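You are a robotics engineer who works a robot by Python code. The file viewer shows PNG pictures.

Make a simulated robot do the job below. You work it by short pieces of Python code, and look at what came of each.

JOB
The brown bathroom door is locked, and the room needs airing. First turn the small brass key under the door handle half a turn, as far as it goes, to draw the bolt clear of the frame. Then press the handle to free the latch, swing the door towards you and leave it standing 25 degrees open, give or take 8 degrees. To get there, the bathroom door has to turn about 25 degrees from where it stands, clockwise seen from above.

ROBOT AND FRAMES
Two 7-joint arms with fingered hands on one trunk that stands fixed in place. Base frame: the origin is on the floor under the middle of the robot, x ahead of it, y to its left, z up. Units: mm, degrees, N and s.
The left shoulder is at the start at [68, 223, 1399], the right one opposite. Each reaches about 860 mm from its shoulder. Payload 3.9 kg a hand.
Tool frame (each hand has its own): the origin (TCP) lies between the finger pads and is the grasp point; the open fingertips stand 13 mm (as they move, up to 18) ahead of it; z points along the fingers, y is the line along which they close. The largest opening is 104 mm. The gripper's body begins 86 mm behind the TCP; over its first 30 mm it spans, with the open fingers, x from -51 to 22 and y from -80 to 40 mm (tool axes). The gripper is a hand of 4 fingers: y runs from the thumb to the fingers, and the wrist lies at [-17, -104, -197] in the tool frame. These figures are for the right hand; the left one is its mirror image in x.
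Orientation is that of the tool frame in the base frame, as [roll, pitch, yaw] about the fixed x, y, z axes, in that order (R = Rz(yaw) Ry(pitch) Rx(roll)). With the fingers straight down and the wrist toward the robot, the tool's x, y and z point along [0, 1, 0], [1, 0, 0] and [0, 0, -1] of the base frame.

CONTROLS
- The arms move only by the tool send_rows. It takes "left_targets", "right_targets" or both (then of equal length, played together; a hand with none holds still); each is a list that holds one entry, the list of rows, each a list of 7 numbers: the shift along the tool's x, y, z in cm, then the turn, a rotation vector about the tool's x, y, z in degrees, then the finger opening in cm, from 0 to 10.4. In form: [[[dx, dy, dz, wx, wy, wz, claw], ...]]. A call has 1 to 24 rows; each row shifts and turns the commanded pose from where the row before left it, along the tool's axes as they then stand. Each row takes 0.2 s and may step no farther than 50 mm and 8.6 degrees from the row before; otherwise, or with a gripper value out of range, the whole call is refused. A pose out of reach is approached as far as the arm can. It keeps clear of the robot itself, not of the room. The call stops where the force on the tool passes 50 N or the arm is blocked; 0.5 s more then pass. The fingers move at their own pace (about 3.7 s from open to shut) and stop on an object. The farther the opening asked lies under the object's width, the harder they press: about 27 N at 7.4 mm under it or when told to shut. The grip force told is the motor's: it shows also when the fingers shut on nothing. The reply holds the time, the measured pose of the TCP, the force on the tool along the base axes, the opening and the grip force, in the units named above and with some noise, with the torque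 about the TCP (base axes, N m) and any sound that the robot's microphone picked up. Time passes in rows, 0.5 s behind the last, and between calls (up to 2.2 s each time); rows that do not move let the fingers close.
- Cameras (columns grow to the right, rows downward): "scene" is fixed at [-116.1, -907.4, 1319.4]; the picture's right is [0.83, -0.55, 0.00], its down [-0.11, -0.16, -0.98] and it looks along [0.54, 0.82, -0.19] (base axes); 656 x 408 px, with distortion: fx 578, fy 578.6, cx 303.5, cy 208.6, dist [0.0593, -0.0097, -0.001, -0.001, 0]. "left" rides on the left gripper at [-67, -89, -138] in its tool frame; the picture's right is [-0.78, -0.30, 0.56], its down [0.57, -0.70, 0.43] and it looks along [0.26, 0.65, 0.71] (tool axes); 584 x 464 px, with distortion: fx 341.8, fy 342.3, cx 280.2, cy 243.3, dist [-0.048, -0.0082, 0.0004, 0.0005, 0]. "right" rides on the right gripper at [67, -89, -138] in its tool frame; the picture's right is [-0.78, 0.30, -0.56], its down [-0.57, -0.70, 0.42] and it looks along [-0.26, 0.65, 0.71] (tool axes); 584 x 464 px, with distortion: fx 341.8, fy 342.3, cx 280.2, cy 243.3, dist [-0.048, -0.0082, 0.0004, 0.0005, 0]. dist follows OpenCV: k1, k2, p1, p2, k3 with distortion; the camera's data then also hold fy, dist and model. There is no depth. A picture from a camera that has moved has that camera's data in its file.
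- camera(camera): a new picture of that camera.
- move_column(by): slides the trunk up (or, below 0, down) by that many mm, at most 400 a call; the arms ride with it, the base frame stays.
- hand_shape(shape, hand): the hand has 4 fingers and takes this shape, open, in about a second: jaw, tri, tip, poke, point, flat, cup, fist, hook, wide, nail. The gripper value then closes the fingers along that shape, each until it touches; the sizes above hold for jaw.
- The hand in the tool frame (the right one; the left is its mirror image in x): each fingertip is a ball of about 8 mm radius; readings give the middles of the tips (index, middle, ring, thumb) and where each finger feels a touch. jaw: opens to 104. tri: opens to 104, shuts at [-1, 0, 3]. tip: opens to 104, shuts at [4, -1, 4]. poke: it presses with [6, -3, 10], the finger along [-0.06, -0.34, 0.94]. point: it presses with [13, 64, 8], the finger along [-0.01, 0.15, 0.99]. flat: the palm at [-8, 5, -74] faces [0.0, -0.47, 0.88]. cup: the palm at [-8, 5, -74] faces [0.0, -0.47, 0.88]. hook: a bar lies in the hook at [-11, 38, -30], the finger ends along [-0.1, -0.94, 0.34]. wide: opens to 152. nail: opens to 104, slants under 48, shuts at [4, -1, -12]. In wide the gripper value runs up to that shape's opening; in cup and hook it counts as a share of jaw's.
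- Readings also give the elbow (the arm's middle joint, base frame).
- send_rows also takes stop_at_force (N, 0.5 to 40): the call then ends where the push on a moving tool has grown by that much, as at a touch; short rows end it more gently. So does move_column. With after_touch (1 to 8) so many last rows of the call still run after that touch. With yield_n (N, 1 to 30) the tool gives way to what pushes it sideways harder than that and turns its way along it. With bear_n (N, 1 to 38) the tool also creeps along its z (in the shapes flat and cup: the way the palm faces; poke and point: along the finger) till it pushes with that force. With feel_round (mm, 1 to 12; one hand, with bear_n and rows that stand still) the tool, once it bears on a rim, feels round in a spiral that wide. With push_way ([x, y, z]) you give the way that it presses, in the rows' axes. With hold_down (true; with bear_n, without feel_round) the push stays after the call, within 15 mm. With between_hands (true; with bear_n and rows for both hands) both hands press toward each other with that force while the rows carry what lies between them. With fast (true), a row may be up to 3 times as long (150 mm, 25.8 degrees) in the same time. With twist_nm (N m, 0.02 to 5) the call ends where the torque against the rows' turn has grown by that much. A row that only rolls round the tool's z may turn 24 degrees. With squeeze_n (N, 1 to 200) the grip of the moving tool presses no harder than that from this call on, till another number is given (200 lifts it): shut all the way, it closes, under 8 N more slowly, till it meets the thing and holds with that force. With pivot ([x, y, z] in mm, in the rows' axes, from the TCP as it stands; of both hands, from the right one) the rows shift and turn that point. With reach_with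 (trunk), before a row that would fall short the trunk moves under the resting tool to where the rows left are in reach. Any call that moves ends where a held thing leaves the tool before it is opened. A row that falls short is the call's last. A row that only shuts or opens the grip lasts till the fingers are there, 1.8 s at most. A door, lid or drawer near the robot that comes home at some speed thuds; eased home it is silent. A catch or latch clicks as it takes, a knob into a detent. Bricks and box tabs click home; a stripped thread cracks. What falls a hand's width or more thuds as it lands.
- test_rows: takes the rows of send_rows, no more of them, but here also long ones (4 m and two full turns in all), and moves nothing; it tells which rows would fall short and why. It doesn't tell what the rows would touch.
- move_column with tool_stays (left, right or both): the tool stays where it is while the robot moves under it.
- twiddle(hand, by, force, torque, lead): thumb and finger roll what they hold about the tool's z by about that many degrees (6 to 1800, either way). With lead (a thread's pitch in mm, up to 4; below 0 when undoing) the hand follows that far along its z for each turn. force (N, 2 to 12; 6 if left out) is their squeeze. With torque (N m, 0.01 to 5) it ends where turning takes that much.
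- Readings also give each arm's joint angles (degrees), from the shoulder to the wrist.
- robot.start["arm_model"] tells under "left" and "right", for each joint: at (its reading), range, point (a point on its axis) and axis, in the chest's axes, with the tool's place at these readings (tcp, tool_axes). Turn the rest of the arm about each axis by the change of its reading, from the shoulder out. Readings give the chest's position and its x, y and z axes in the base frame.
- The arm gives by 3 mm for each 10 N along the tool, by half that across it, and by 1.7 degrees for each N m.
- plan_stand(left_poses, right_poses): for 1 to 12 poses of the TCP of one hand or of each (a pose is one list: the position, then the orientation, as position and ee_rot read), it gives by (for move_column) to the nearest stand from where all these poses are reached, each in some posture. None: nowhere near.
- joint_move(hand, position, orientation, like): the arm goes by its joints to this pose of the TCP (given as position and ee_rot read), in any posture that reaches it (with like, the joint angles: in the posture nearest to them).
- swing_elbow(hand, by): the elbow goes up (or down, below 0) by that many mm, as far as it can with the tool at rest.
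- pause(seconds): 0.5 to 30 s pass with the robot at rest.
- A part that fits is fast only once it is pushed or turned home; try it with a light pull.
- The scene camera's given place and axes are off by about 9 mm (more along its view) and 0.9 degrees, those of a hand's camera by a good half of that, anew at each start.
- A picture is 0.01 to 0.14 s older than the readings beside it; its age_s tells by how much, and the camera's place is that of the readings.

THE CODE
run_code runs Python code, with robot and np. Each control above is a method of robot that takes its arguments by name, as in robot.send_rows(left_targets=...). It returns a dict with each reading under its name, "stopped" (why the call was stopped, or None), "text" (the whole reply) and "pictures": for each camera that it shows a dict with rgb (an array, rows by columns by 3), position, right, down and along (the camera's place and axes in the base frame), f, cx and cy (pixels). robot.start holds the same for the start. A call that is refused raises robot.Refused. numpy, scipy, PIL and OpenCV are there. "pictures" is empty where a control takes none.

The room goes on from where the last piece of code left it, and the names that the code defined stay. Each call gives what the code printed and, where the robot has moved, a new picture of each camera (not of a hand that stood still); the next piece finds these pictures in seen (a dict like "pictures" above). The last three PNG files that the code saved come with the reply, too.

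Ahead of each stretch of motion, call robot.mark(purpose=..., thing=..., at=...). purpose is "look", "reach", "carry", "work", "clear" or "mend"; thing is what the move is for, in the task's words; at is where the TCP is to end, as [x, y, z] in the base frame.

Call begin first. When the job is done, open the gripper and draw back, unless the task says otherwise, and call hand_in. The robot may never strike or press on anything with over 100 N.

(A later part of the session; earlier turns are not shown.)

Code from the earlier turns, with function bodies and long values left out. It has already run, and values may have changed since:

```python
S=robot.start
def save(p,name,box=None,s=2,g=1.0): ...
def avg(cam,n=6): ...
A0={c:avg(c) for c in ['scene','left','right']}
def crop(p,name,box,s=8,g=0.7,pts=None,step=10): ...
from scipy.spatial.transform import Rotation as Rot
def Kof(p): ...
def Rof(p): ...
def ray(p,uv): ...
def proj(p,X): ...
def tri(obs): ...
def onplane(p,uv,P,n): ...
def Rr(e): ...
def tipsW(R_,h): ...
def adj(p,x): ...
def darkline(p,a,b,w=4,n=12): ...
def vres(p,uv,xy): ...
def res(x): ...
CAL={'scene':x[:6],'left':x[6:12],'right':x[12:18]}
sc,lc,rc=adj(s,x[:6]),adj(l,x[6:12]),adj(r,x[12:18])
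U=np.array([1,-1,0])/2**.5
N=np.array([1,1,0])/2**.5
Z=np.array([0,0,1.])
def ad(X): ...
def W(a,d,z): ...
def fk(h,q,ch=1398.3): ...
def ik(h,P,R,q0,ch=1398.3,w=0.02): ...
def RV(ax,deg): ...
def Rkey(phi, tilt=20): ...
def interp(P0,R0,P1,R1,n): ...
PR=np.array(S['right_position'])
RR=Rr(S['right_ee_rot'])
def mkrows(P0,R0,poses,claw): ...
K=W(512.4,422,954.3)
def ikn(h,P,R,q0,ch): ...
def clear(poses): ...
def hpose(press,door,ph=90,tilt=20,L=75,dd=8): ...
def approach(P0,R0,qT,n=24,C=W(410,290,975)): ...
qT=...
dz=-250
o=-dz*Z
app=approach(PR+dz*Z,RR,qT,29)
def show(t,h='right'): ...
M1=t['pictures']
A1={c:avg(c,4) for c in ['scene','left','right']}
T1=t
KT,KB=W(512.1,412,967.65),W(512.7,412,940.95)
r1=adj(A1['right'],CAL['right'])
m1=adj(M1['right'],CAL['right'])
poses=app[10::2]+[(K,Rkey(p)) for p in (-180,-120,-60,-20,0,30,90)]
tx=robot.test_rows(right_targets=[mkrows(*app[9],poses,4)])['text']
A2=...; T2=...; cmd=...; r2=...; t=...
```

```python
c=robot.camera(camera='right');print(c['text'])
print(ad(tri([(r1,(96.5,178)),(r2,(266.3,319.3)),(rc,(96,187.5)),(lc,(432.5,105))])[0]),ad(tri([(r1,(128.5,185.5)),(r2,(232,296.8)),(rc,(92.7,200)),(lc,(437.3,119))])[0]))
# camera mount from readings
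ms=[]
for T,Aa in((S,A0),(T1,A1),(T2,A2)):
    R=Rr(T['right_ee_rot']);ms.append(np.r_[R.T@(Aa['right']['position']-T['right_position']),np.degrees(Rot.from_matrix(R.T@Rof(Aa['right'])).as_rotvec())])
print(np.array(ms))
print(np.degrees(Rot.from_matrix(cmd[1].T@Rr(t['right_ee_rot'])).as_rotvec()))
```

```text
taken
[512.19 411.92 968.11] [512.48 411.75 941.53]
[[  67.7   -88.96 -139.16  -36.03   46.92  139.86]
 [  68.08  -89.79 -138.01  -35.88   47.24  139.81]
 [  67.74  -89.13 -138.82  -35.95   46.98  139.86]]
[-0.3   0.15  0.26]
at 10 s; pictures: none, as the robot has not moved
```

```python
cmd=(cmd[0]+W(-.5,1,.7),cmd[1])
KC=W(512.3,424.5,954.8);pc=np.array([-1.7,-.3,3.5])
def kpose(ph,back=0): R=Rkey(ph);return KC-back*N-R@pc,R
def go(poses,claw,h='right',**kw):
    global cmd,t
    t=robot.send_rows(right_targets=[mkrows(*cmd,poses,claw)],**kw);show(t)
    cmd=poses[-1] if not t['stopped'] else (np.array(t['right_position']),Rr(t['right_ee_rot']))
    return t
t=go([kpose(180,b) for b in (38,22,10,3,0)],[3.2,2.8,2.4,2.0,1.6],stop_at_force=8)
if not t['stopped']:
    t=go([kpose(180)]*4,0)
    print(np.array([ad(p) for p in tipsW(t,'right')]))
```

```text
stopped None t 12.9 chest [0.2, 0.1, 1149.4]
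{'position': [658.4, -64.2, 953.3], 'ee_rot': [167.3, 89.8, -167.5], 'contact_force': [0.3, 0.3, 0.7], 'torque': [0.0, -0.04, -0.01], 'grip_width': 18.3, 'finger_force': 0.1, 'shape': 'jaw', 'fingertips': [[8.2, 15.0, 3.2], [-10.9, 15.5, 3.8], [-30.7, 17.1, 0.1], [0.8, -11.3, 0.9]], 'touch': [None, None, None, [0.6, -4.2, -2.0]], 'joint angles': [18.4, 15.2, -5.6, 81.3, -78.4, 54.0, 9.6], 'elbow': [197.6, -289.0, 892.7], "joints allow a turn about the tool's z of": [60.0, -120.0]} ad [510.96 420.16 953.3 ]
stopped None t 15.0 chest [0.1, -0.1, 1149.4]
{'position': [658.8, -64.5, 953.0], 'ee_rot': [151.0, 89.9, 176.2], 'contact_force': [0.2, -1.6, 0.9], 'mean force': [0.22, -0.58, 0.11], 'torque': [0.01, -0.03, 0.15], 'grip_width': 5.5, 'finger_force': 27.7, 'shape': 'jaw', 'fingertips': [[6.7, 8.3, 1.6], [-10.6, 8.6, 3.7], [-30.2, 4.5, 1.3], [-0.3, -7.8, 0.7]], 'touch': [[8.0, 2.0, 4.4], [-9.2, 3.3, 9.1], None, [0.2, -3.1, -1.3]], 'joint angles': [18.5, 15.2, -5.5, 81.1, -78.3, 54.2, 9.3], 'elbow': [197.6, -289.0, 892.7], "joints allow a turn about the tool's z of": [60.0, -120.0]} ad [511.45 420.23 953.  ]
[[504.17 424.54 946.3 ]
 [504.63 426.64 963.6 ]
 [507.7  423.02 983.2 ]
 [519.03 418.25 953.29]]
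at 15 s; pictures: scene, right
```

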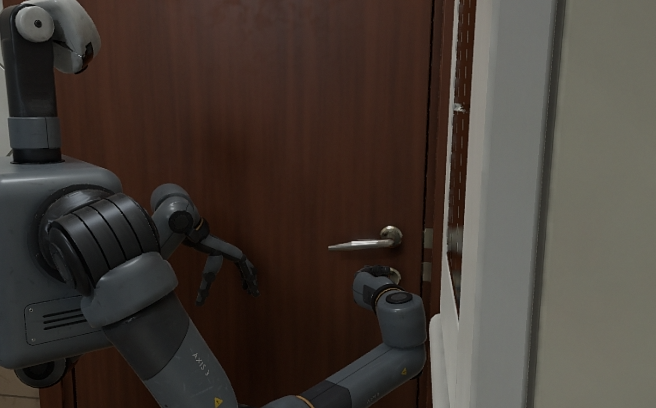

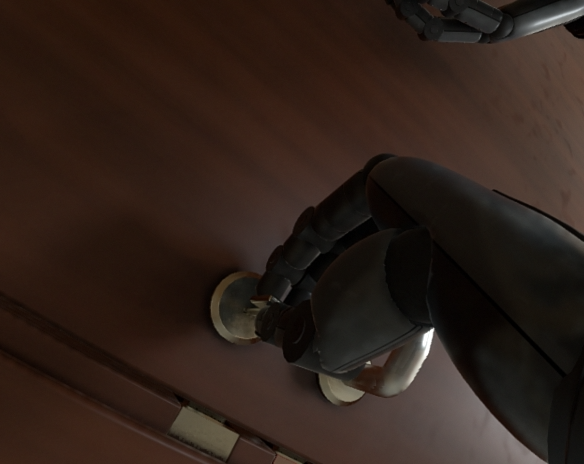

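```python
G0=avg('right',3)
print(robot.test_rows(right_targets=[mkrows(*cmd,[kpose(p) for p in range(195,381,15)],0)])['text'])
robot.mark(purpose='work',thing='small brass key',at=kpose(360)[0].tolist())
t=go([kpose(p) for p in (184,190,197,204,210)],0,twist_nm=0.4)
print('tq',ad(np.array(t['right_torque'])),'F',ad(np.array(t['right_contact_force'])))
G1=avg('right',3)
crop(G0,'a.png',(190,250,340,370),s=6,g=.55);crop(G1,'b.png',(190,250,340,370),s=6,g=.55)
```

```text
every row is in reach
right fingertips at the last pose, as now bent (base frame): [[668.0, -66.0, 966.0], [672.0, -67.0, 949.0], [671.0, -72.0, 929.0], [655.0, -61.0, 956.0]]
stopped None t 16.4 chest [-1.0, 0.3, 1148.8]
{'position': [658.6, -63.8, 953.7], 'ee_rot': [-70.2, 60.3, -44.8], 'contact_force': [-5.2, 0.7, 1.9], 'torque': [0.2, 0.2, 0.27], 'grip_width': 5.1, 'finger_force': 27.3, 'shape': 'jaw', 'fingertips': [[8.0, 10.2, 2.7], [-10.7, 3.8, 1.7], [-30.2, 4.5, 1.3], [3.1, -8.7, 1.6]], 'touch': [[10.1, 7.2, 4.5], [-6.9, -1.8, 10.0], None, [1.1, -4.1, -0.2]], 'joint angles': [18.2, 19.6, -8.3, 84.6, -86.5, 51.8, -9.4], 'elbow': [194.2, -307.7, 898.0], "joints allow a turn about the tool's z of": [90.0, -80.0]} ad [510.81 420.59 953.7 ]
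tq [0.   0.28 0.27] F [-4.17 -3.18  1.9 ]
at 16 s; pictures: scene, right, a.png, b.png
```

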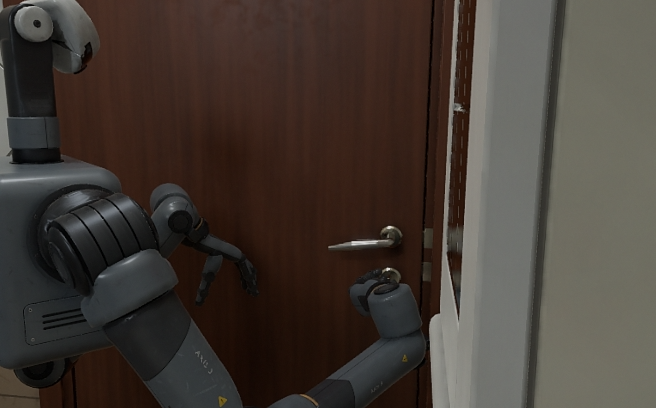

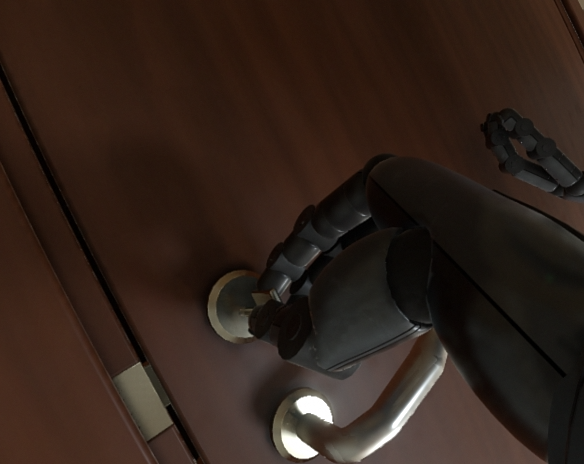

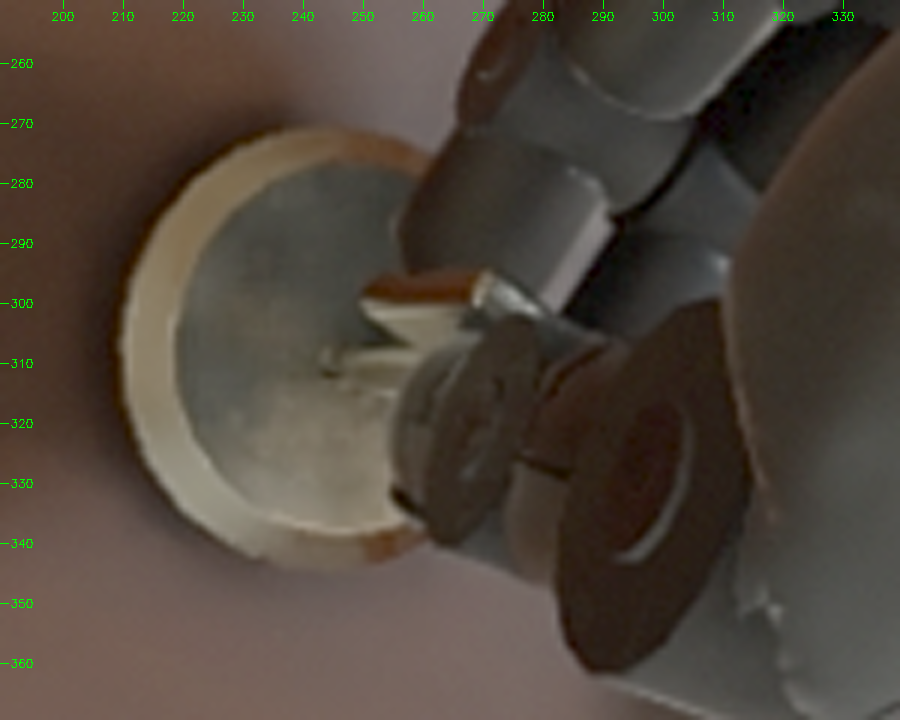

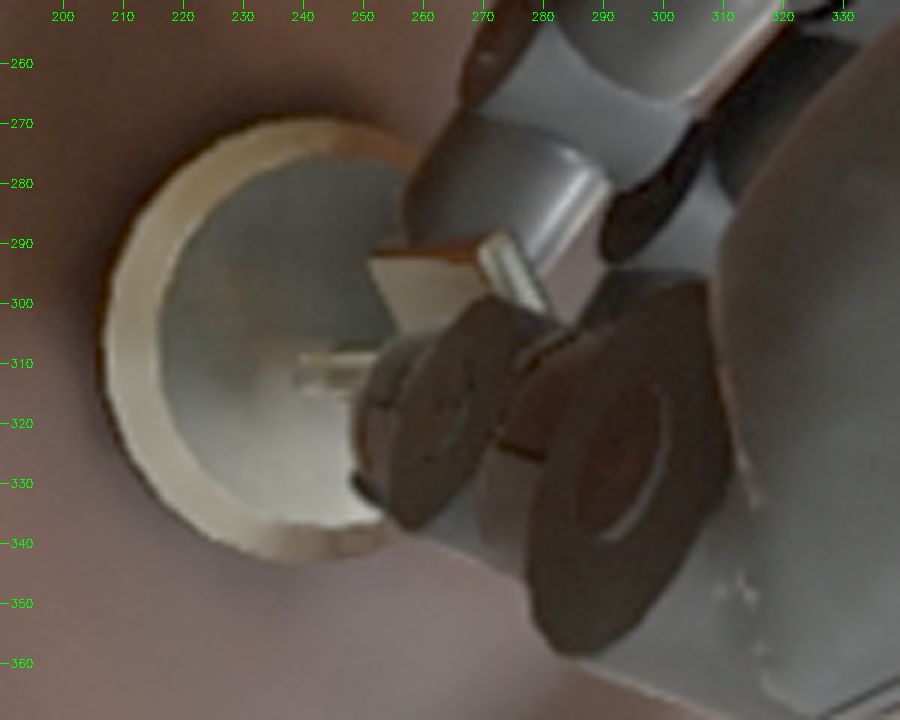

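```python
def keypts(ang):
    R=RV(-N,ang);c=W(512.3,0,954.8)
    return np.array([c+R@W(0,d,z) for d,z in((412,-13.3),(439,-13.3),(412,0),(412,13.3),(439,13.3))])
g0,g1=adj(G0,CAL['right']),adj(G1,CAL['right'])
print(proj(g0,keypts(0)).ravel())
for a_ in (0,5,10,15,20,30): print(a_,proj(g1,keypts(a_)).ravel())
crop(g1,'b.png',(60,320,240,464),s=5,g=.5)
crop(g0,'a.png',(120,360,330,464),s=5,g=.5)
```

```text
[267.02 297.7  247.6  298.68 288.54 312.09 309.11 325.8  285.2  323.3 ]
0 [271.29 284.97 251.45 287.76 283.46 309.22 295.51 333.18 272.8  329.92]
5 [269.43 286.19 249.77 288.83 283.46 309.22 297.27 331.83 274.4  328.75]
10 [267.66 287.6  248.17 290.07 283.46 309.22 298.91 330.32 275.9  327.44]
15 [266.01 289.18 246.68 291.45 283.46 309.22 300.43 328.65 277.28 325.99]
20 [264.47 290.93 245.29 292.98 283.46 309.22 301.81 326.86 278.55 324.42]
30 [261.84 294.86 242.91 296.42 283.46 309.22 304.13 322.91 280.69 320.98]
at 16 s; pictures: b.png, a.png
```

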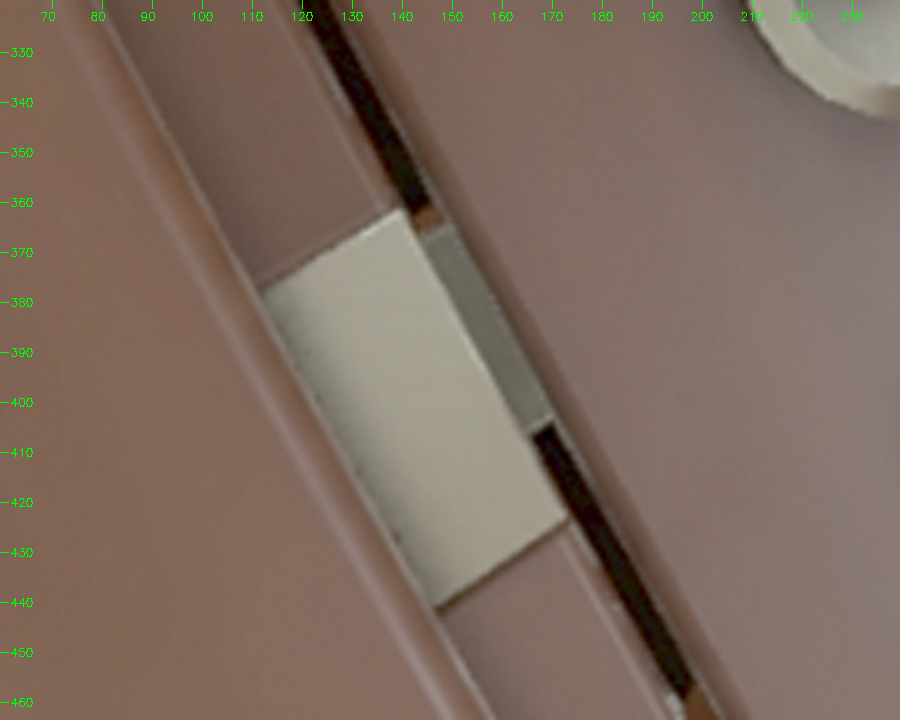

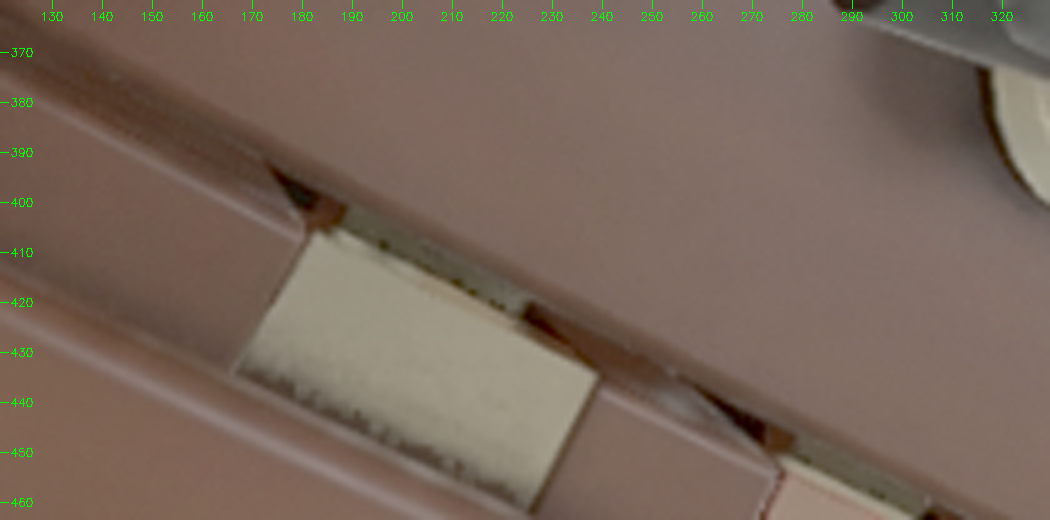

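```python
def lag(t):
    f=np.array(t['right_fingertips'])@RV([1,0,0],20).T;v=f[0]-f[1];return np.degrees(np.arctan2(v[1],v[0]))
t=go([kpose(p) for p in (217,224,231,238)],0,twist_nm=0.2)
print('tq',ad(np.array(t['right_torque'])),'F',ad(np.array(t['right_contact_force'])),'lag',lag(t))
G2=avg('right',3);crop(G2,'b.png',(190,250,340,370),s=6,g=.55)
```

```text
stopped stopped in row 4 (right hand): the torque grew by the amount asked; the commanded pose is now the measured one t 17.5 chest [1.3, -0.9, 1149.0]
{'position': [660.4, -65.3, 949.0], 'ee_rot': [-70.4, 48.0, -44.2], 'contact_force': [2.8, -3.6, -0.5], 'torque': [-0.06, 0.04, 0.19], 'grip_width': 5.0, 'finger_force': 27.0, 'shape': 'jaw', 'fingertips': [[8.3, 10.6, 3.2], [-11.2, 3.8, 1.7], [-30.2, 4.5, 1.3], [0.2, -9.2, 1.0]], 'touch': [[5.1, 8.6, 3.8], [-7.1, 0.7, 11.0], None, [-3.6, -6.1, 0.8]], 'joint angles': [18.0, 20.6, -8.8, 85.4, -90.0, 51.2, -18.3], 'elbow': [195.5, -315.5, 898.9], "joints allow a turn about the tool's z of": [110.0, -70.0]} ad [513.15 420.8  949.  ]
stopped in row 4 (right hand) the torque grew by the amount asked; the commanded pose is now the measured one
tq [-0.07 -0.01  0.19] F [ 4.53 -0.57 -0.5 ] lag 16.77167439680182
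at 18 s; pictures: scene, right, b.png
```

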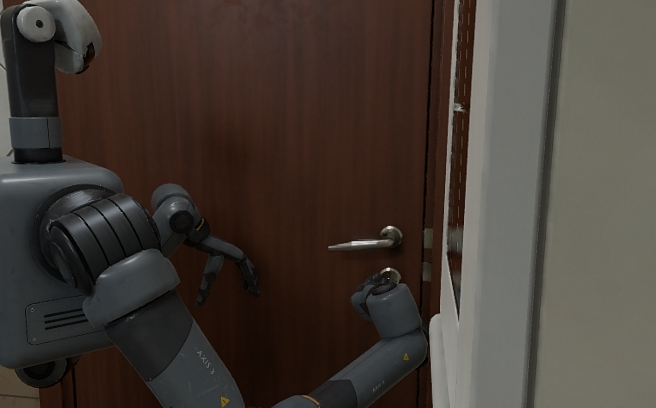

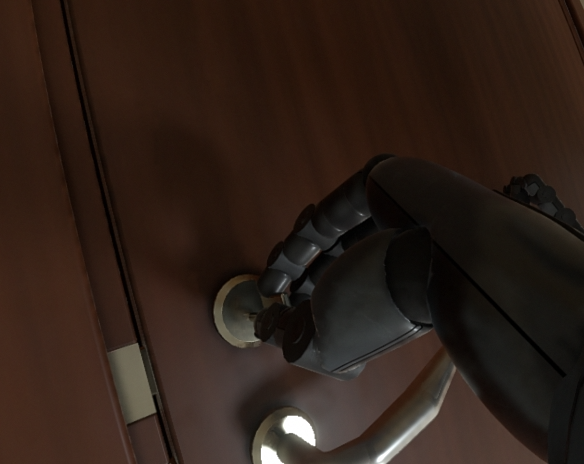

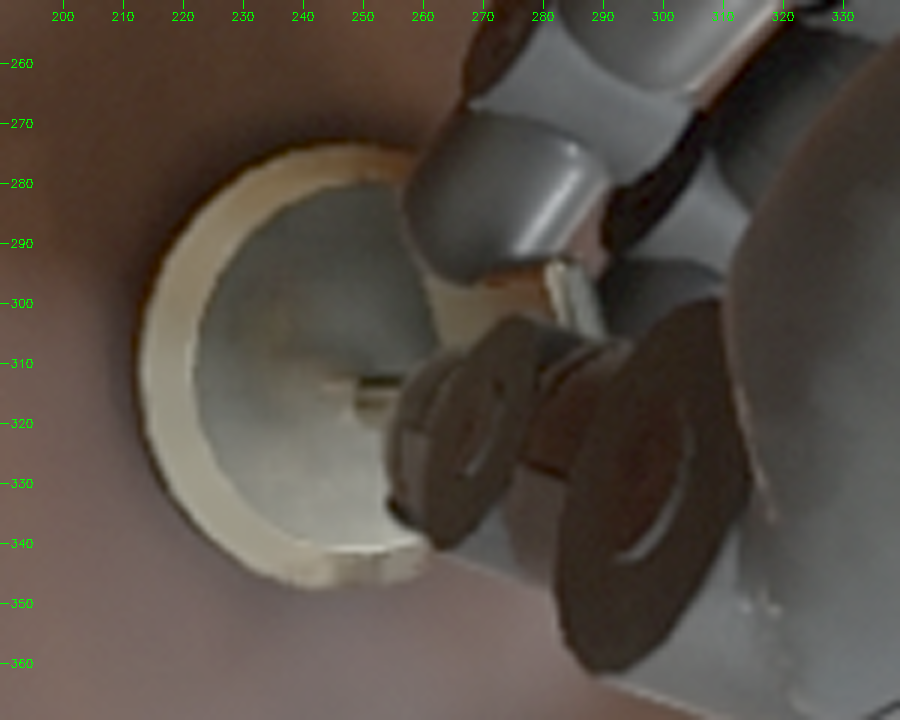

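```python
g2=adj(G2,CAL['right'])
for a_ in (0,5,10,15,20,30): 
    p=proj(g2,keypts(a_));p1=proj(g1,keypts(a_));v=p[2]-p[0];v1=p1[2]-p1[0];print(a_,p.ravel(),np.degrees(np.arctan2(v[1],v[0])),np.degrees(np.arctan2(v1[1],v1[0])))
for g in (g0,g1,g2,r2): print('stem base',proj(g,[W(512.3,463,954.8)]))
crop(G2,'b.png',(240,280,310,330),s=14,g=.55);crop(G1,'a.png',(230,280,300,330),s=14,g=.55)
s3=avg('scene');crop(s3,'c.png',(350,255,420,305),s=14,g=.6)
```

```text
0 [278.98 288.36 257.92 290.75 286.14 314.58 293.34 340.87 270.41 336.75] 74.70950296878647 63.34641740091516
5 [276.98 289.11 256.11 291.41 286.14 314.58 295.29 339.96 272.18 335.96] 70.20813855369498 58.63727984118452
10 [275.04 290.05 254.36 292.24 286.14 314.58 297.16 338.86 273.88 335.01] 65.63471724657109 53.83618323514658
15 [273.17 291.19 252.67 293.24 286.14 314.58 298.93 337.59 275.5  333.91] 60.97590417357539 48.93462067683118
20 [271.39 292.52 251.05 294.41 286.14 314.58 300.6  336.14 277.02 332.66] 56.21974449805435 43.92649137043327
30 [268.15 295.69 248.12 297.19 286.14 314.58 303.56 332.82 279.74 329.76] 46.37736300620109 33.58129789599606
stem base [[251.56 310.64]]
stem base [[247.29 308.74]]
stem base [[248.74 313.1 ]]
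stem base [[226.01 307.37]]
at 18 s; pictures: b.png, a.png, c.png
```

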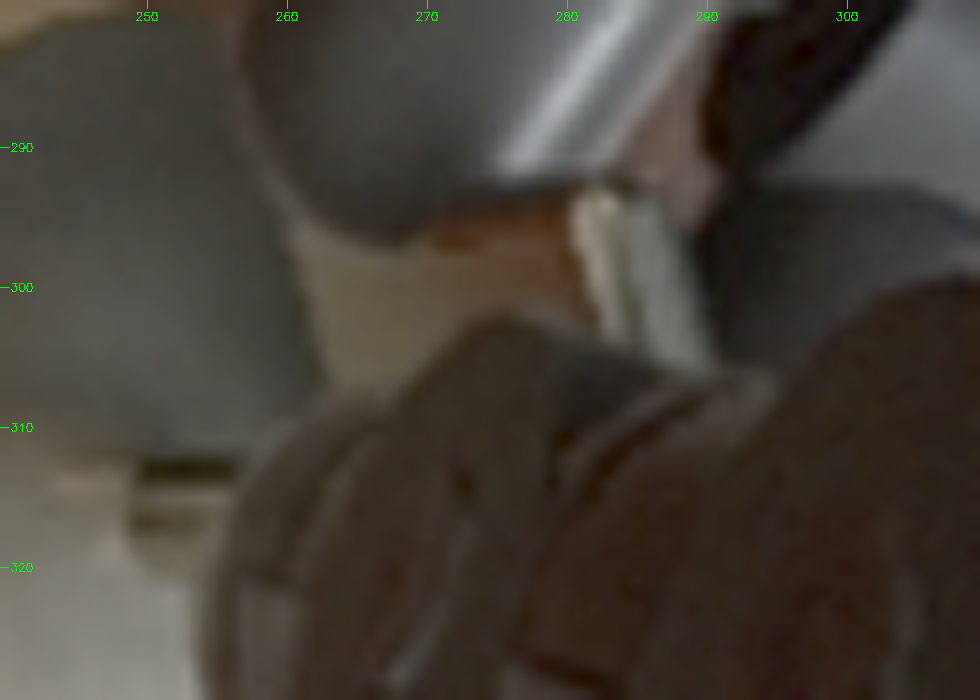

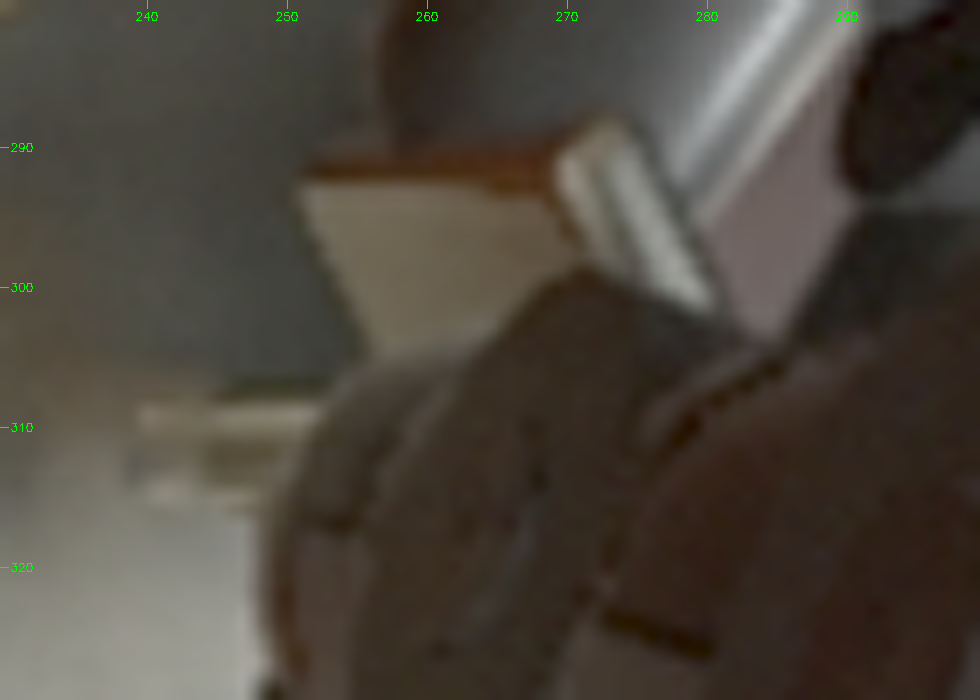

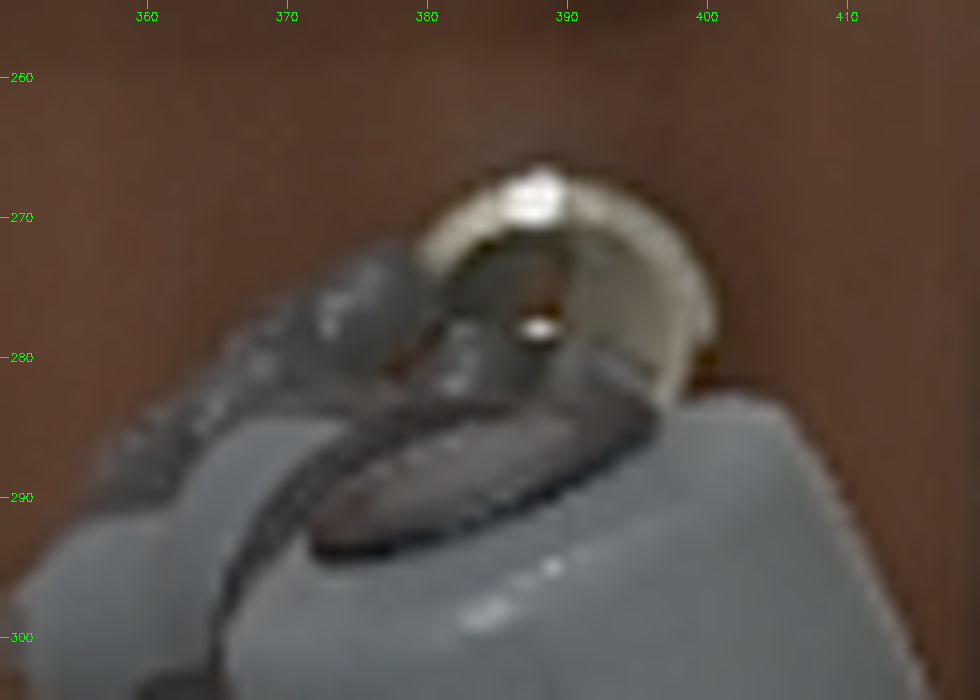

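```python
robot.mark(purpose='mend',thing='small brass key',at=kpose(180)[0].tolist())
P1,R1=kpose(215);P1=(P1+cmd[0])/2
t=go([(P1,R1)]+[kpose(p) for p in (208,201,194,187,180)],[1.4,1.6,1.6,1.6,1.6,1.6])
if not t['stopped']:
    t=go([kpose(180)]*2,0)
    print(np.array([ad(p) for p in tipsW(t,'right')]),np.degrees(Rot.from_matrix(cmd[1].T@Rr(t['right_ee_rot'])).as_rotvec()))
for up in (0,60,120):
    ps=[(cmd[0]-up*Z,cmd[1])]+[(kpose(p)[0]-up*Z,kpose(p)[1]) for p in range(165,-91,-15)]
    print(up,robot.test_rows(right_targets=[mkrows(*cmd,ps,0)])['text'].split('\n')[0])
```

```text
stopped None t 19.2 chest [0.5, -0.1, 1148.1]
{'position': [657.0, -61.8, 957.4], 'ee_rot': [42.4, 89.5, 67.3], 'contact_force': [0.1, 0.1, 0.0], 'torque': [0.02, 0.0, 0.01], 'grip_width': 15.9, 'finger_force': 0.0, 'shape': 'jaw', 'fingertips': [[7.7, 11.1, 3.5], [-11.4, 9.2, 2.2], [-30.3, 9.1, 1.0], [-1.6, -15.8, 1.0]], 'touch': [None, None, None, [-0.5, -7.2, -1.1]], 'joint angles': [17.9, 15.7, -6.4, 82.5, -77.9, 52.7, 10.0], 'elbow': [194.0, -293.4, 891.7], "joints allow a turn about the tool's z of": [60.0, -120.0]} ad [508.27 420.87 957.4 ]
stopped None t 20.7 chest [0.7, -0.4, 1148.1]
{'position': [656.3, -62.0, 958.5], 'ee_rot': [21.5, 89.5, 46.7], 'contact_force': [1.8, -1.3, -0.1], 'mean force': [0.45, -0.3, 0.23], 'torque': [0.05, -0.03, 0.2], 'grip_width': 2.0, 'finger_force': 27.2, 'shape': 'jaw', 'fingertips': [[7.5, 3.6, 3.3], [-10.8, 4.0, 4.2], [-28.5, 1.3, 0.7], [0.4, -11.3, 2.6]], 'touch': [[7.6, -0.3, 3.8], [-9.7, -0.3, 7.7], None, [-0.3, -7.4, -1.9]], 'joint angles': [18.1, 15.7, -6.4, 82.2, -77.7, 53.1, 9.6], 'elbow': [194.0, -293.4, 891.7], "joints allow a turn about the tool's z of": [60.0, -120.0]} ad [507.91 420.23 958.5 ]
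[[505.64 424.62 951.04]
 [505.58 425.45 969.35]
 [506.94 421.08 987.01]
 [519.43 418.86 958.08]] [-0.2  -0.46  0.18]
0 every row is in reach
60 every row is in reach
120 every row is in reach
at 21 s; pictures: scene, right
```

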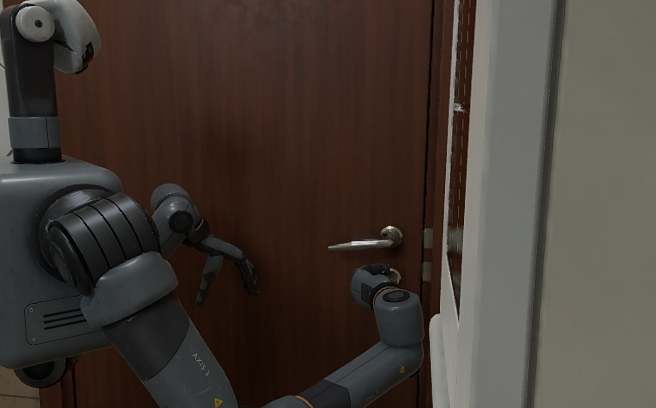

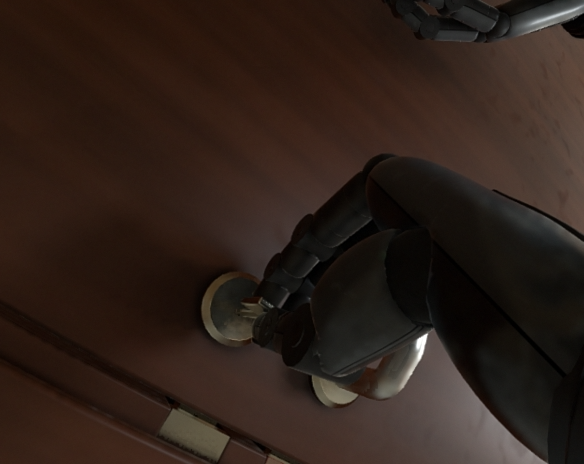

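```python
cmd=(W(508.1,420.5,958.0),cmd[1])
pc=np.array([-3.6,-.3,3.2])
t=go([cmd,kpose(180),kpose(180)],[1.3,1.3,1.3])
t=go([kpose(180)]*2,0)
print(np.array([ad(p) for p in tipsW(t,'right')]),ad(cmd[0]))
if np.linalg.norm(np.array(t['right_position'])-cmd[0])<2.2:
    robot.mark(purpose='work',thing='small brass key',at=kpose(0)[0].tolist())
    t=go([kpose(p) for p in (176,170,163,156,149,142)],0,twist_nm=0.5)
    print('tq',ad(np.array(t['right_torque'])),'F',ad(np.array(t['right_contact_force'])),'lag',lag(t))
    G3=avg('right',3);crop(G3,'b.png',(190,250,340,370),s=6,g=.55)
    s3=avg('scene');crop(s3,'c.png',(350,255,420,305),s=14,g=.6)
```

```text
stopped None t 22.6 chest [0.4, -0.1, 1148.0]
{'position': [659.5, -64.2, 951.1], 'ee_rot': [27.3, 89.6, 52.0], 'contact_force': [0.2, -0.1, 0.3], 'torque': [0.01, -0.01, -0.04], 'grip_width': 13.3, 'finger_force': 0.1, 'shape': 'jaw', 'fingertips': [[8.3, 14.5, 4.3], [-10.6, 14.2, 4.1], [-31.0, 13.9, 0.0], [-0.7, -16.1, 2.7]], 'joint angles': [18.0, 14.5, -5.4, 81.0, -78.3, 53.8, 8.4], 'elbow': [191.5, -284.8, 887.8], "joints allow a turn about the tool's z of": [60.0, -120.0]} ad [511.73 420.94 951.1 ]
stopped None t 23.9 chest [0.6, -0.4, 1148.0]
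{'position': [659.6, -64.5, 950.6], 'ee_rot': [31.5, 89.5, 56.7], 'contact_force': [0.9, -0.8, 0.6], 'mean force': [0.18, -0.6, 0.2], 'torque': [0.07, 0.0, 0.31], 'grip_width': 0.3, 'finger_force': 27.3, 'shape': 'jaw', 'fingertips': [[7.5, 7.2, 4.4], [-10.6, 8.6, 4.1], [-29.3, 2.9, 0.9], [0.1, -7.8, 2.0]], 'touch': [[6.4, 3.7, 5.3], [-8.1, 5.2, 10.0], None, [0.0, -4.1, -1.9]], 'joint angles': [18.2, 14.6, -5.3, 80.7, -78.1, 54.3, 8.3], 'elbow': [196.3, -286.6, 892.3], "joints allow a turn about the tool's z of": [60.0, -120.0]} ad [512.02 420.8  950.6 ]
[[506.72 427.44 943.17]
 [505.33 427.48 961.27]
 [509.64 422.38 979.92]
 [520.03 420.04 950.48]] [510.92 421.6  951.2 ]
stopped None t 25.5 chest [0.1, 0.3, 1147.9]
{'position': [658.4, -60.9, 952.2], 'ee_rot': [108.8, 51.8, 134.2], 'contact_force': [-2.4, 1.2, -2.0], 'torque': [0.14, -0.19, 0.19], 'grip_width': 0.0, 'finger_force': 27.1, 'shape': 'jaw', 'fingertips': [[7.5, 7.2, 4.4], [-10.6, 8.6, 4.1], [-29.3, 2.9, 0.9], [-1.1, -8.4, 2.0]], 'touch': [[7.1, 2.1, 5.2], [-8.5, 4.2, 9.8], None, [-0.2, -4.0, -2.1]], 'joint angles': [17.5, 12.2, -6.2, 78.5, -64.5, 50.1, 32.7], 'elbow': [193.0, -274.3, 887.0], "joints allow a turn about the tool's z of": [50.0, -250.0]} ad [508.62 422.5  952.2 ]
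tq [ 0.23 -0.04  0.19] F [-2.55 -0.85 -2.  ] lag -4.480100269597889
at 25 s; pictures: scene, right, b.png, c.png
```

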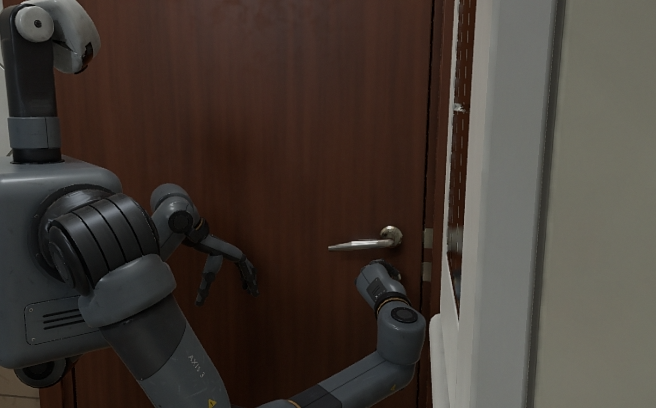

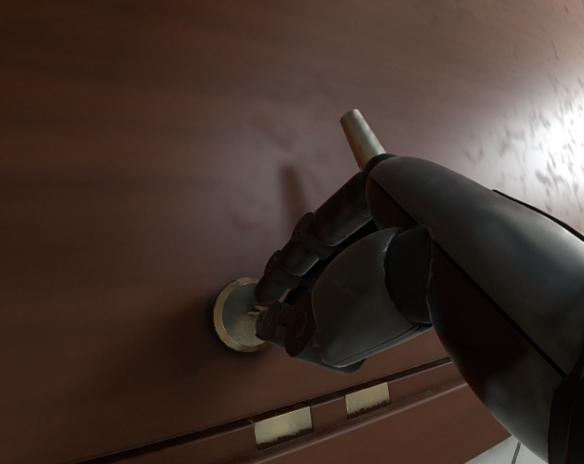

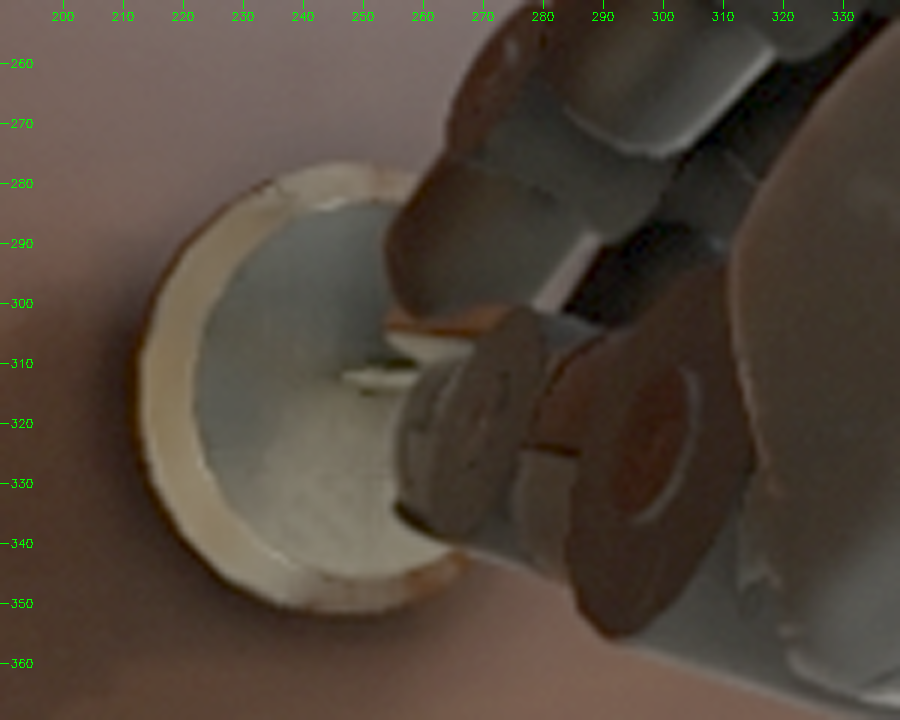

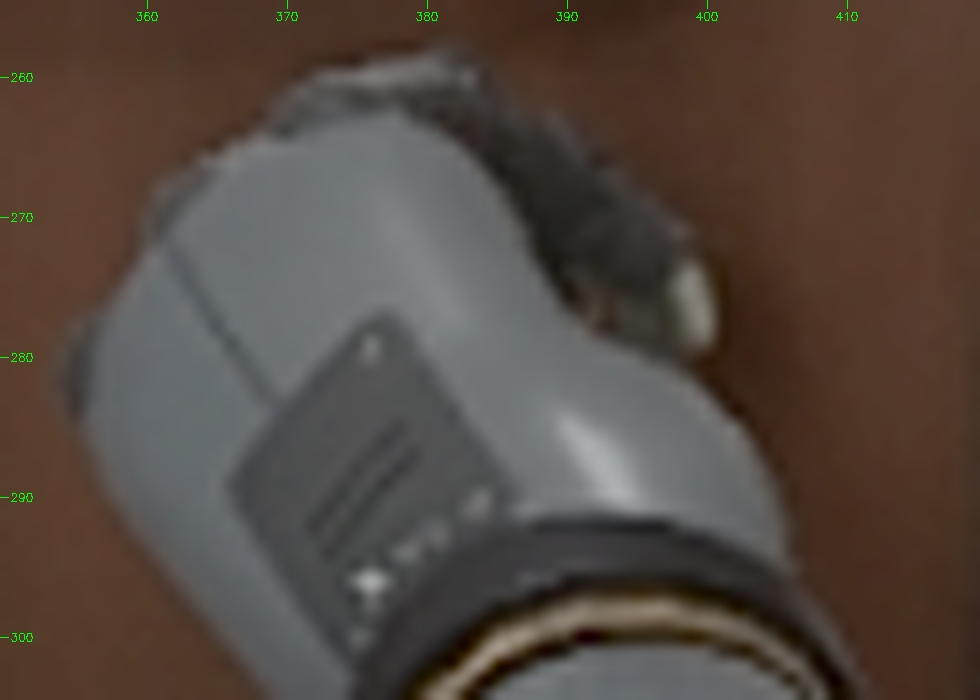

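```python
phs=list(np.linspace(142,8,18)[1:])+[3,-1,-5,-9,-13,-17,-21]
t=go([kpose(p) for p in phs],0,twist_nm=0.22)
def phi(t):
    x_=Rr(t['right_ee_rot'])[:,0];return np.degrees(np.arctan2(-x_@U,x_@Z))
print('phi',phi(t),'tq',ad(np.array(t['right_torque'])),'F',ad(np.array(t['right_contact_force'])),'lag',lag(t))
G4=avg('right',3);crop(G4,'b.png',(190,250,340,370),s=6,g=.55)
s3=avg('scene');crop(s3,'c.png',(350,220,450,310),s=10,g=.6)
crop(G4,'a.png',(0,0,584,464),s=2,g=.55,step=50)
```

```text
stopped stopped in row 23 (right hand): the torque grew by the amount asked; the commanded pose is now the measured one t 30.6 chest [-2.8, 0.2, 1147.2]
{'position': [664.1, -65.5, 961.3], 'ee_rot': [-67.9, -77.0, -48.4], 'contact_force': [-2.0, 2.6, 2.5], 'torque': [-0.13, -0.09, -0.34], 'grip_width': 1.3, 'finger_force': 27.2, 'shape': 'jaw', 'fingertips': [[7.4, 3.9, 2.7], [-10.9, 10.2, 2.7], [-29.3, 2.9, 0.9], [-1.0, -9.6, 3.0]], 'touch': [[6.1, -0.2, 4.2], [-14.7, 6.8, 10.8], None, [-0.8, -5.6, -2.7]], 'joint angles': [13.4, 26.0, -29.3, 99.5, -7.4, -13.1, 139.1], 'elbow': [165.3, -332.3, 894.7], "joints allow a turn about the tool's z of": [170.0, -360.0]} ad [515.91 423.27 961.3 ]
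stopped in row 23 (right hand) the torque grew by the amount asked; the commanded pose is now the measured one
phi -12.97789307244769 tq [-0.03 -0.16 -0.34] F [-3.25  0.42  2.5 ] lag -17.926432548439372
at 31 s; pictures: scene, right, b.png, c.png, a.png
```

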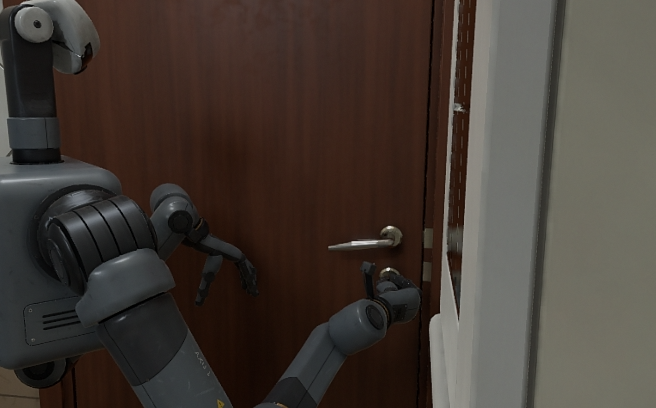

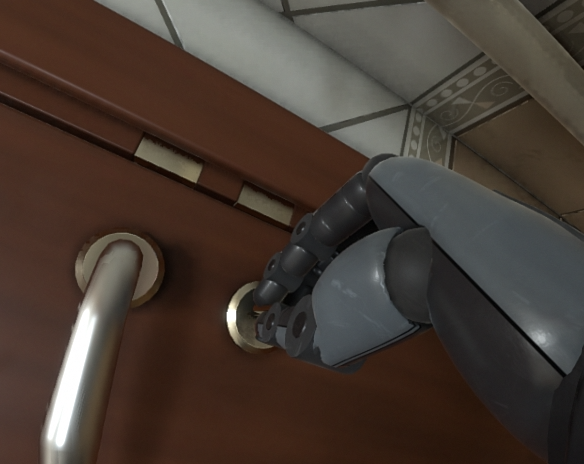

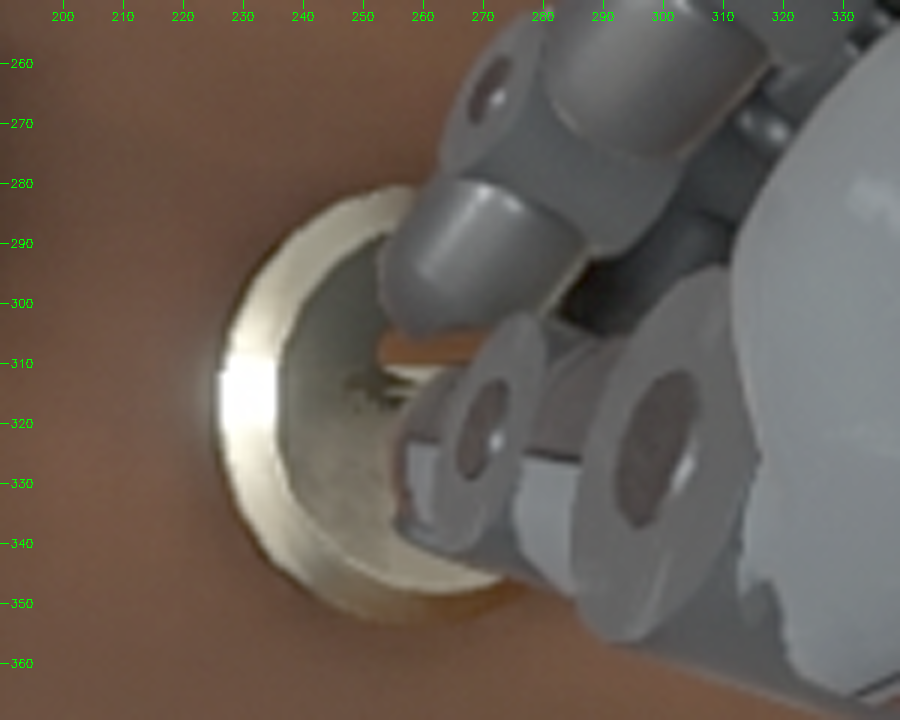

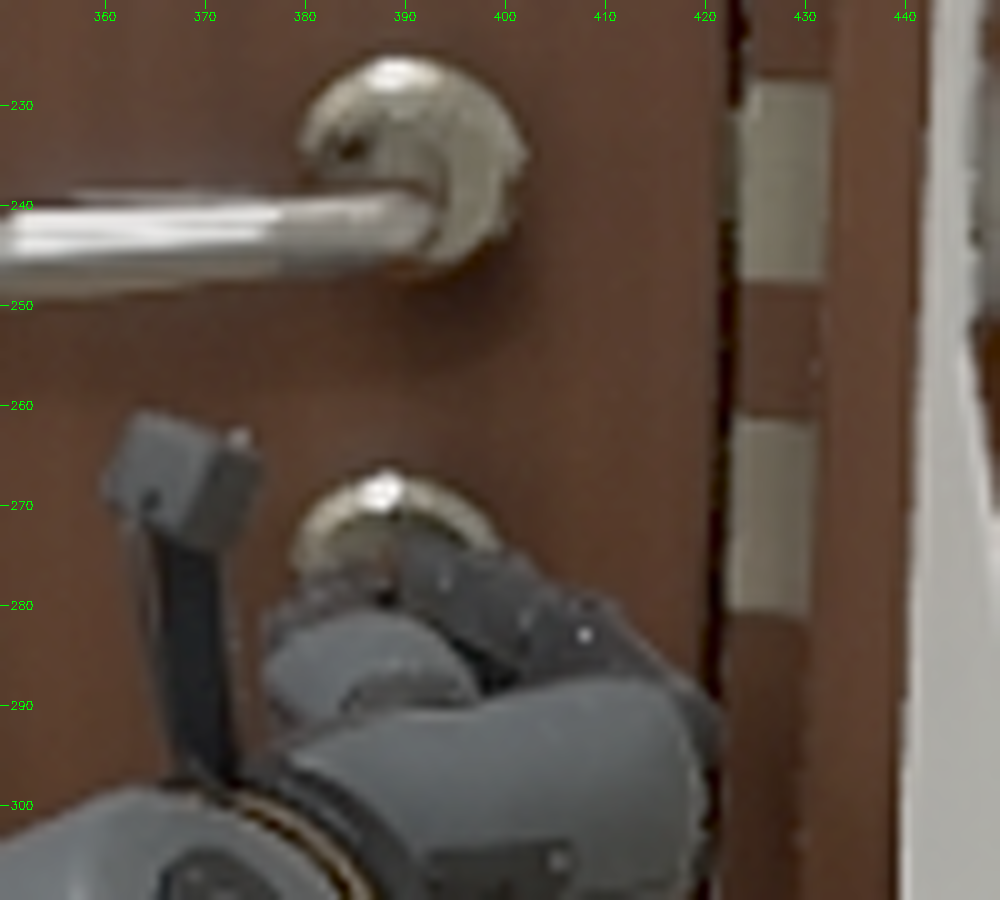

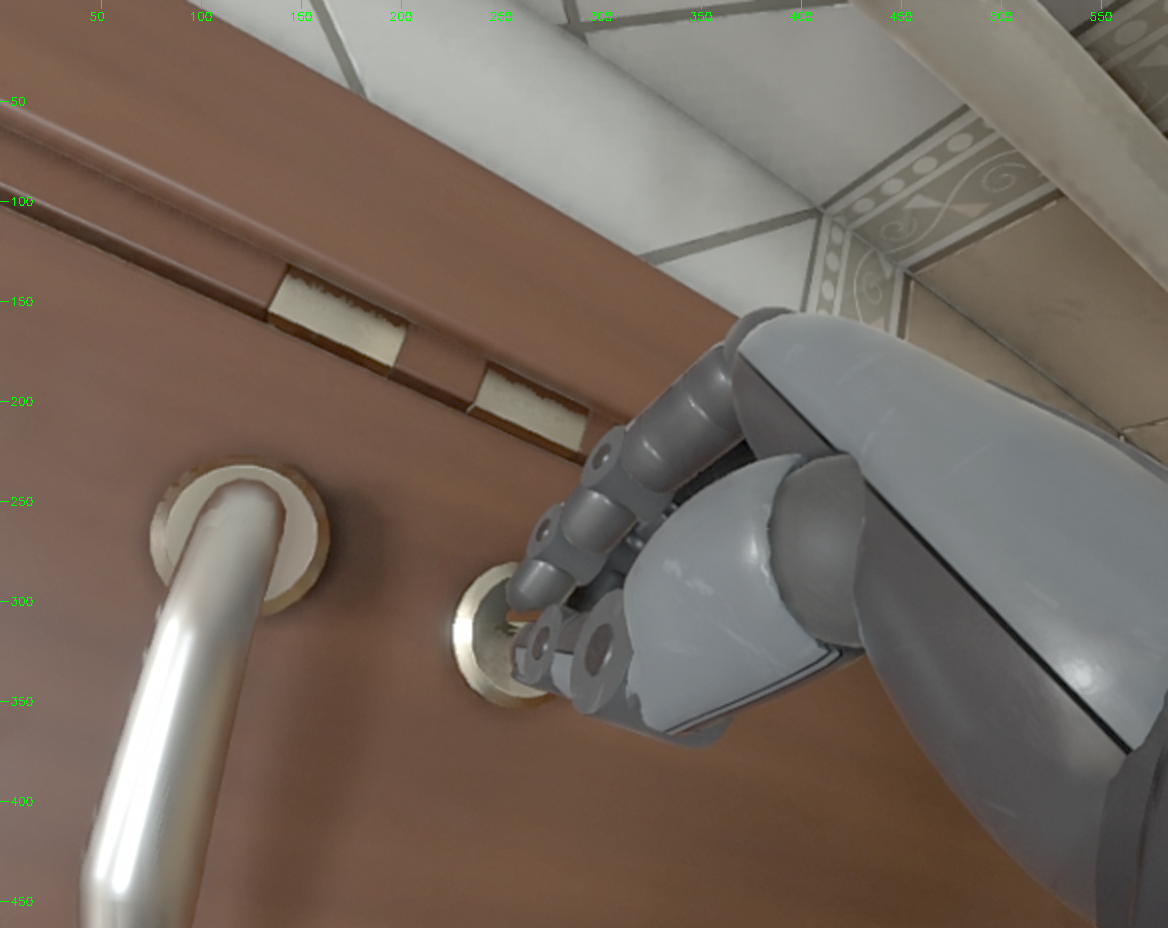

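```python
robot.mark(purpose='clear',thing='small brass key',at=W(505,368,962).tolist())
P0,R0=cmd
t=go([(P0,R0),(P0-8*N,R0),(P0-22*N,Rkey(-10)),(W(512,383,961),Rkey(-3)),(W(505,368,962),Rkey(5))],[2.8,3.4,4,4.6,5.2])
G5=avg('right',3);g5=adj(G5,CAL['right']);g4=adj(G4,CAL['right']);T5=t
crop(g5,'b.png',(150,230,310,360),s=6,g=.55,pts=proj(g5,keypts(0)))
s5=avg('scene');crop(s5,'c.png',(320,210,450,310),s=8,g=.7)
```

```text
stopped None t 33.5 chest [-0.4, 0.7, 1147.8]
{'position': [615.9, -98.8, 960.6], 'ee_rot': [110.0, -84.9, 135.6], 'contact_force': [-0.5, 0.7, -0.6], 'torque': [0.02, 0.03, 0.02], 'grip_width': 49.6, 'finger_force': 0.0, 'shape': 'jaw', 'fingertips': [[10.2, 33.4, 3.6], [-11.5, 34.1, 4.3], [-31.4, 34.8, 0.1], [0.3, -34.7, 2.2]], 'joint angles': [4.7, 31.6, -26.0, 105.5, -14.5, -3.8, 129.8], 'elbow': [121.7, -361.6, 897.7], "joints allow a turn about the tool's z of": [180.0, -360.0]} ad [505.37 365.64 960.6 ]
at 34 s; pictures: scene, right, b.png, c.png
```

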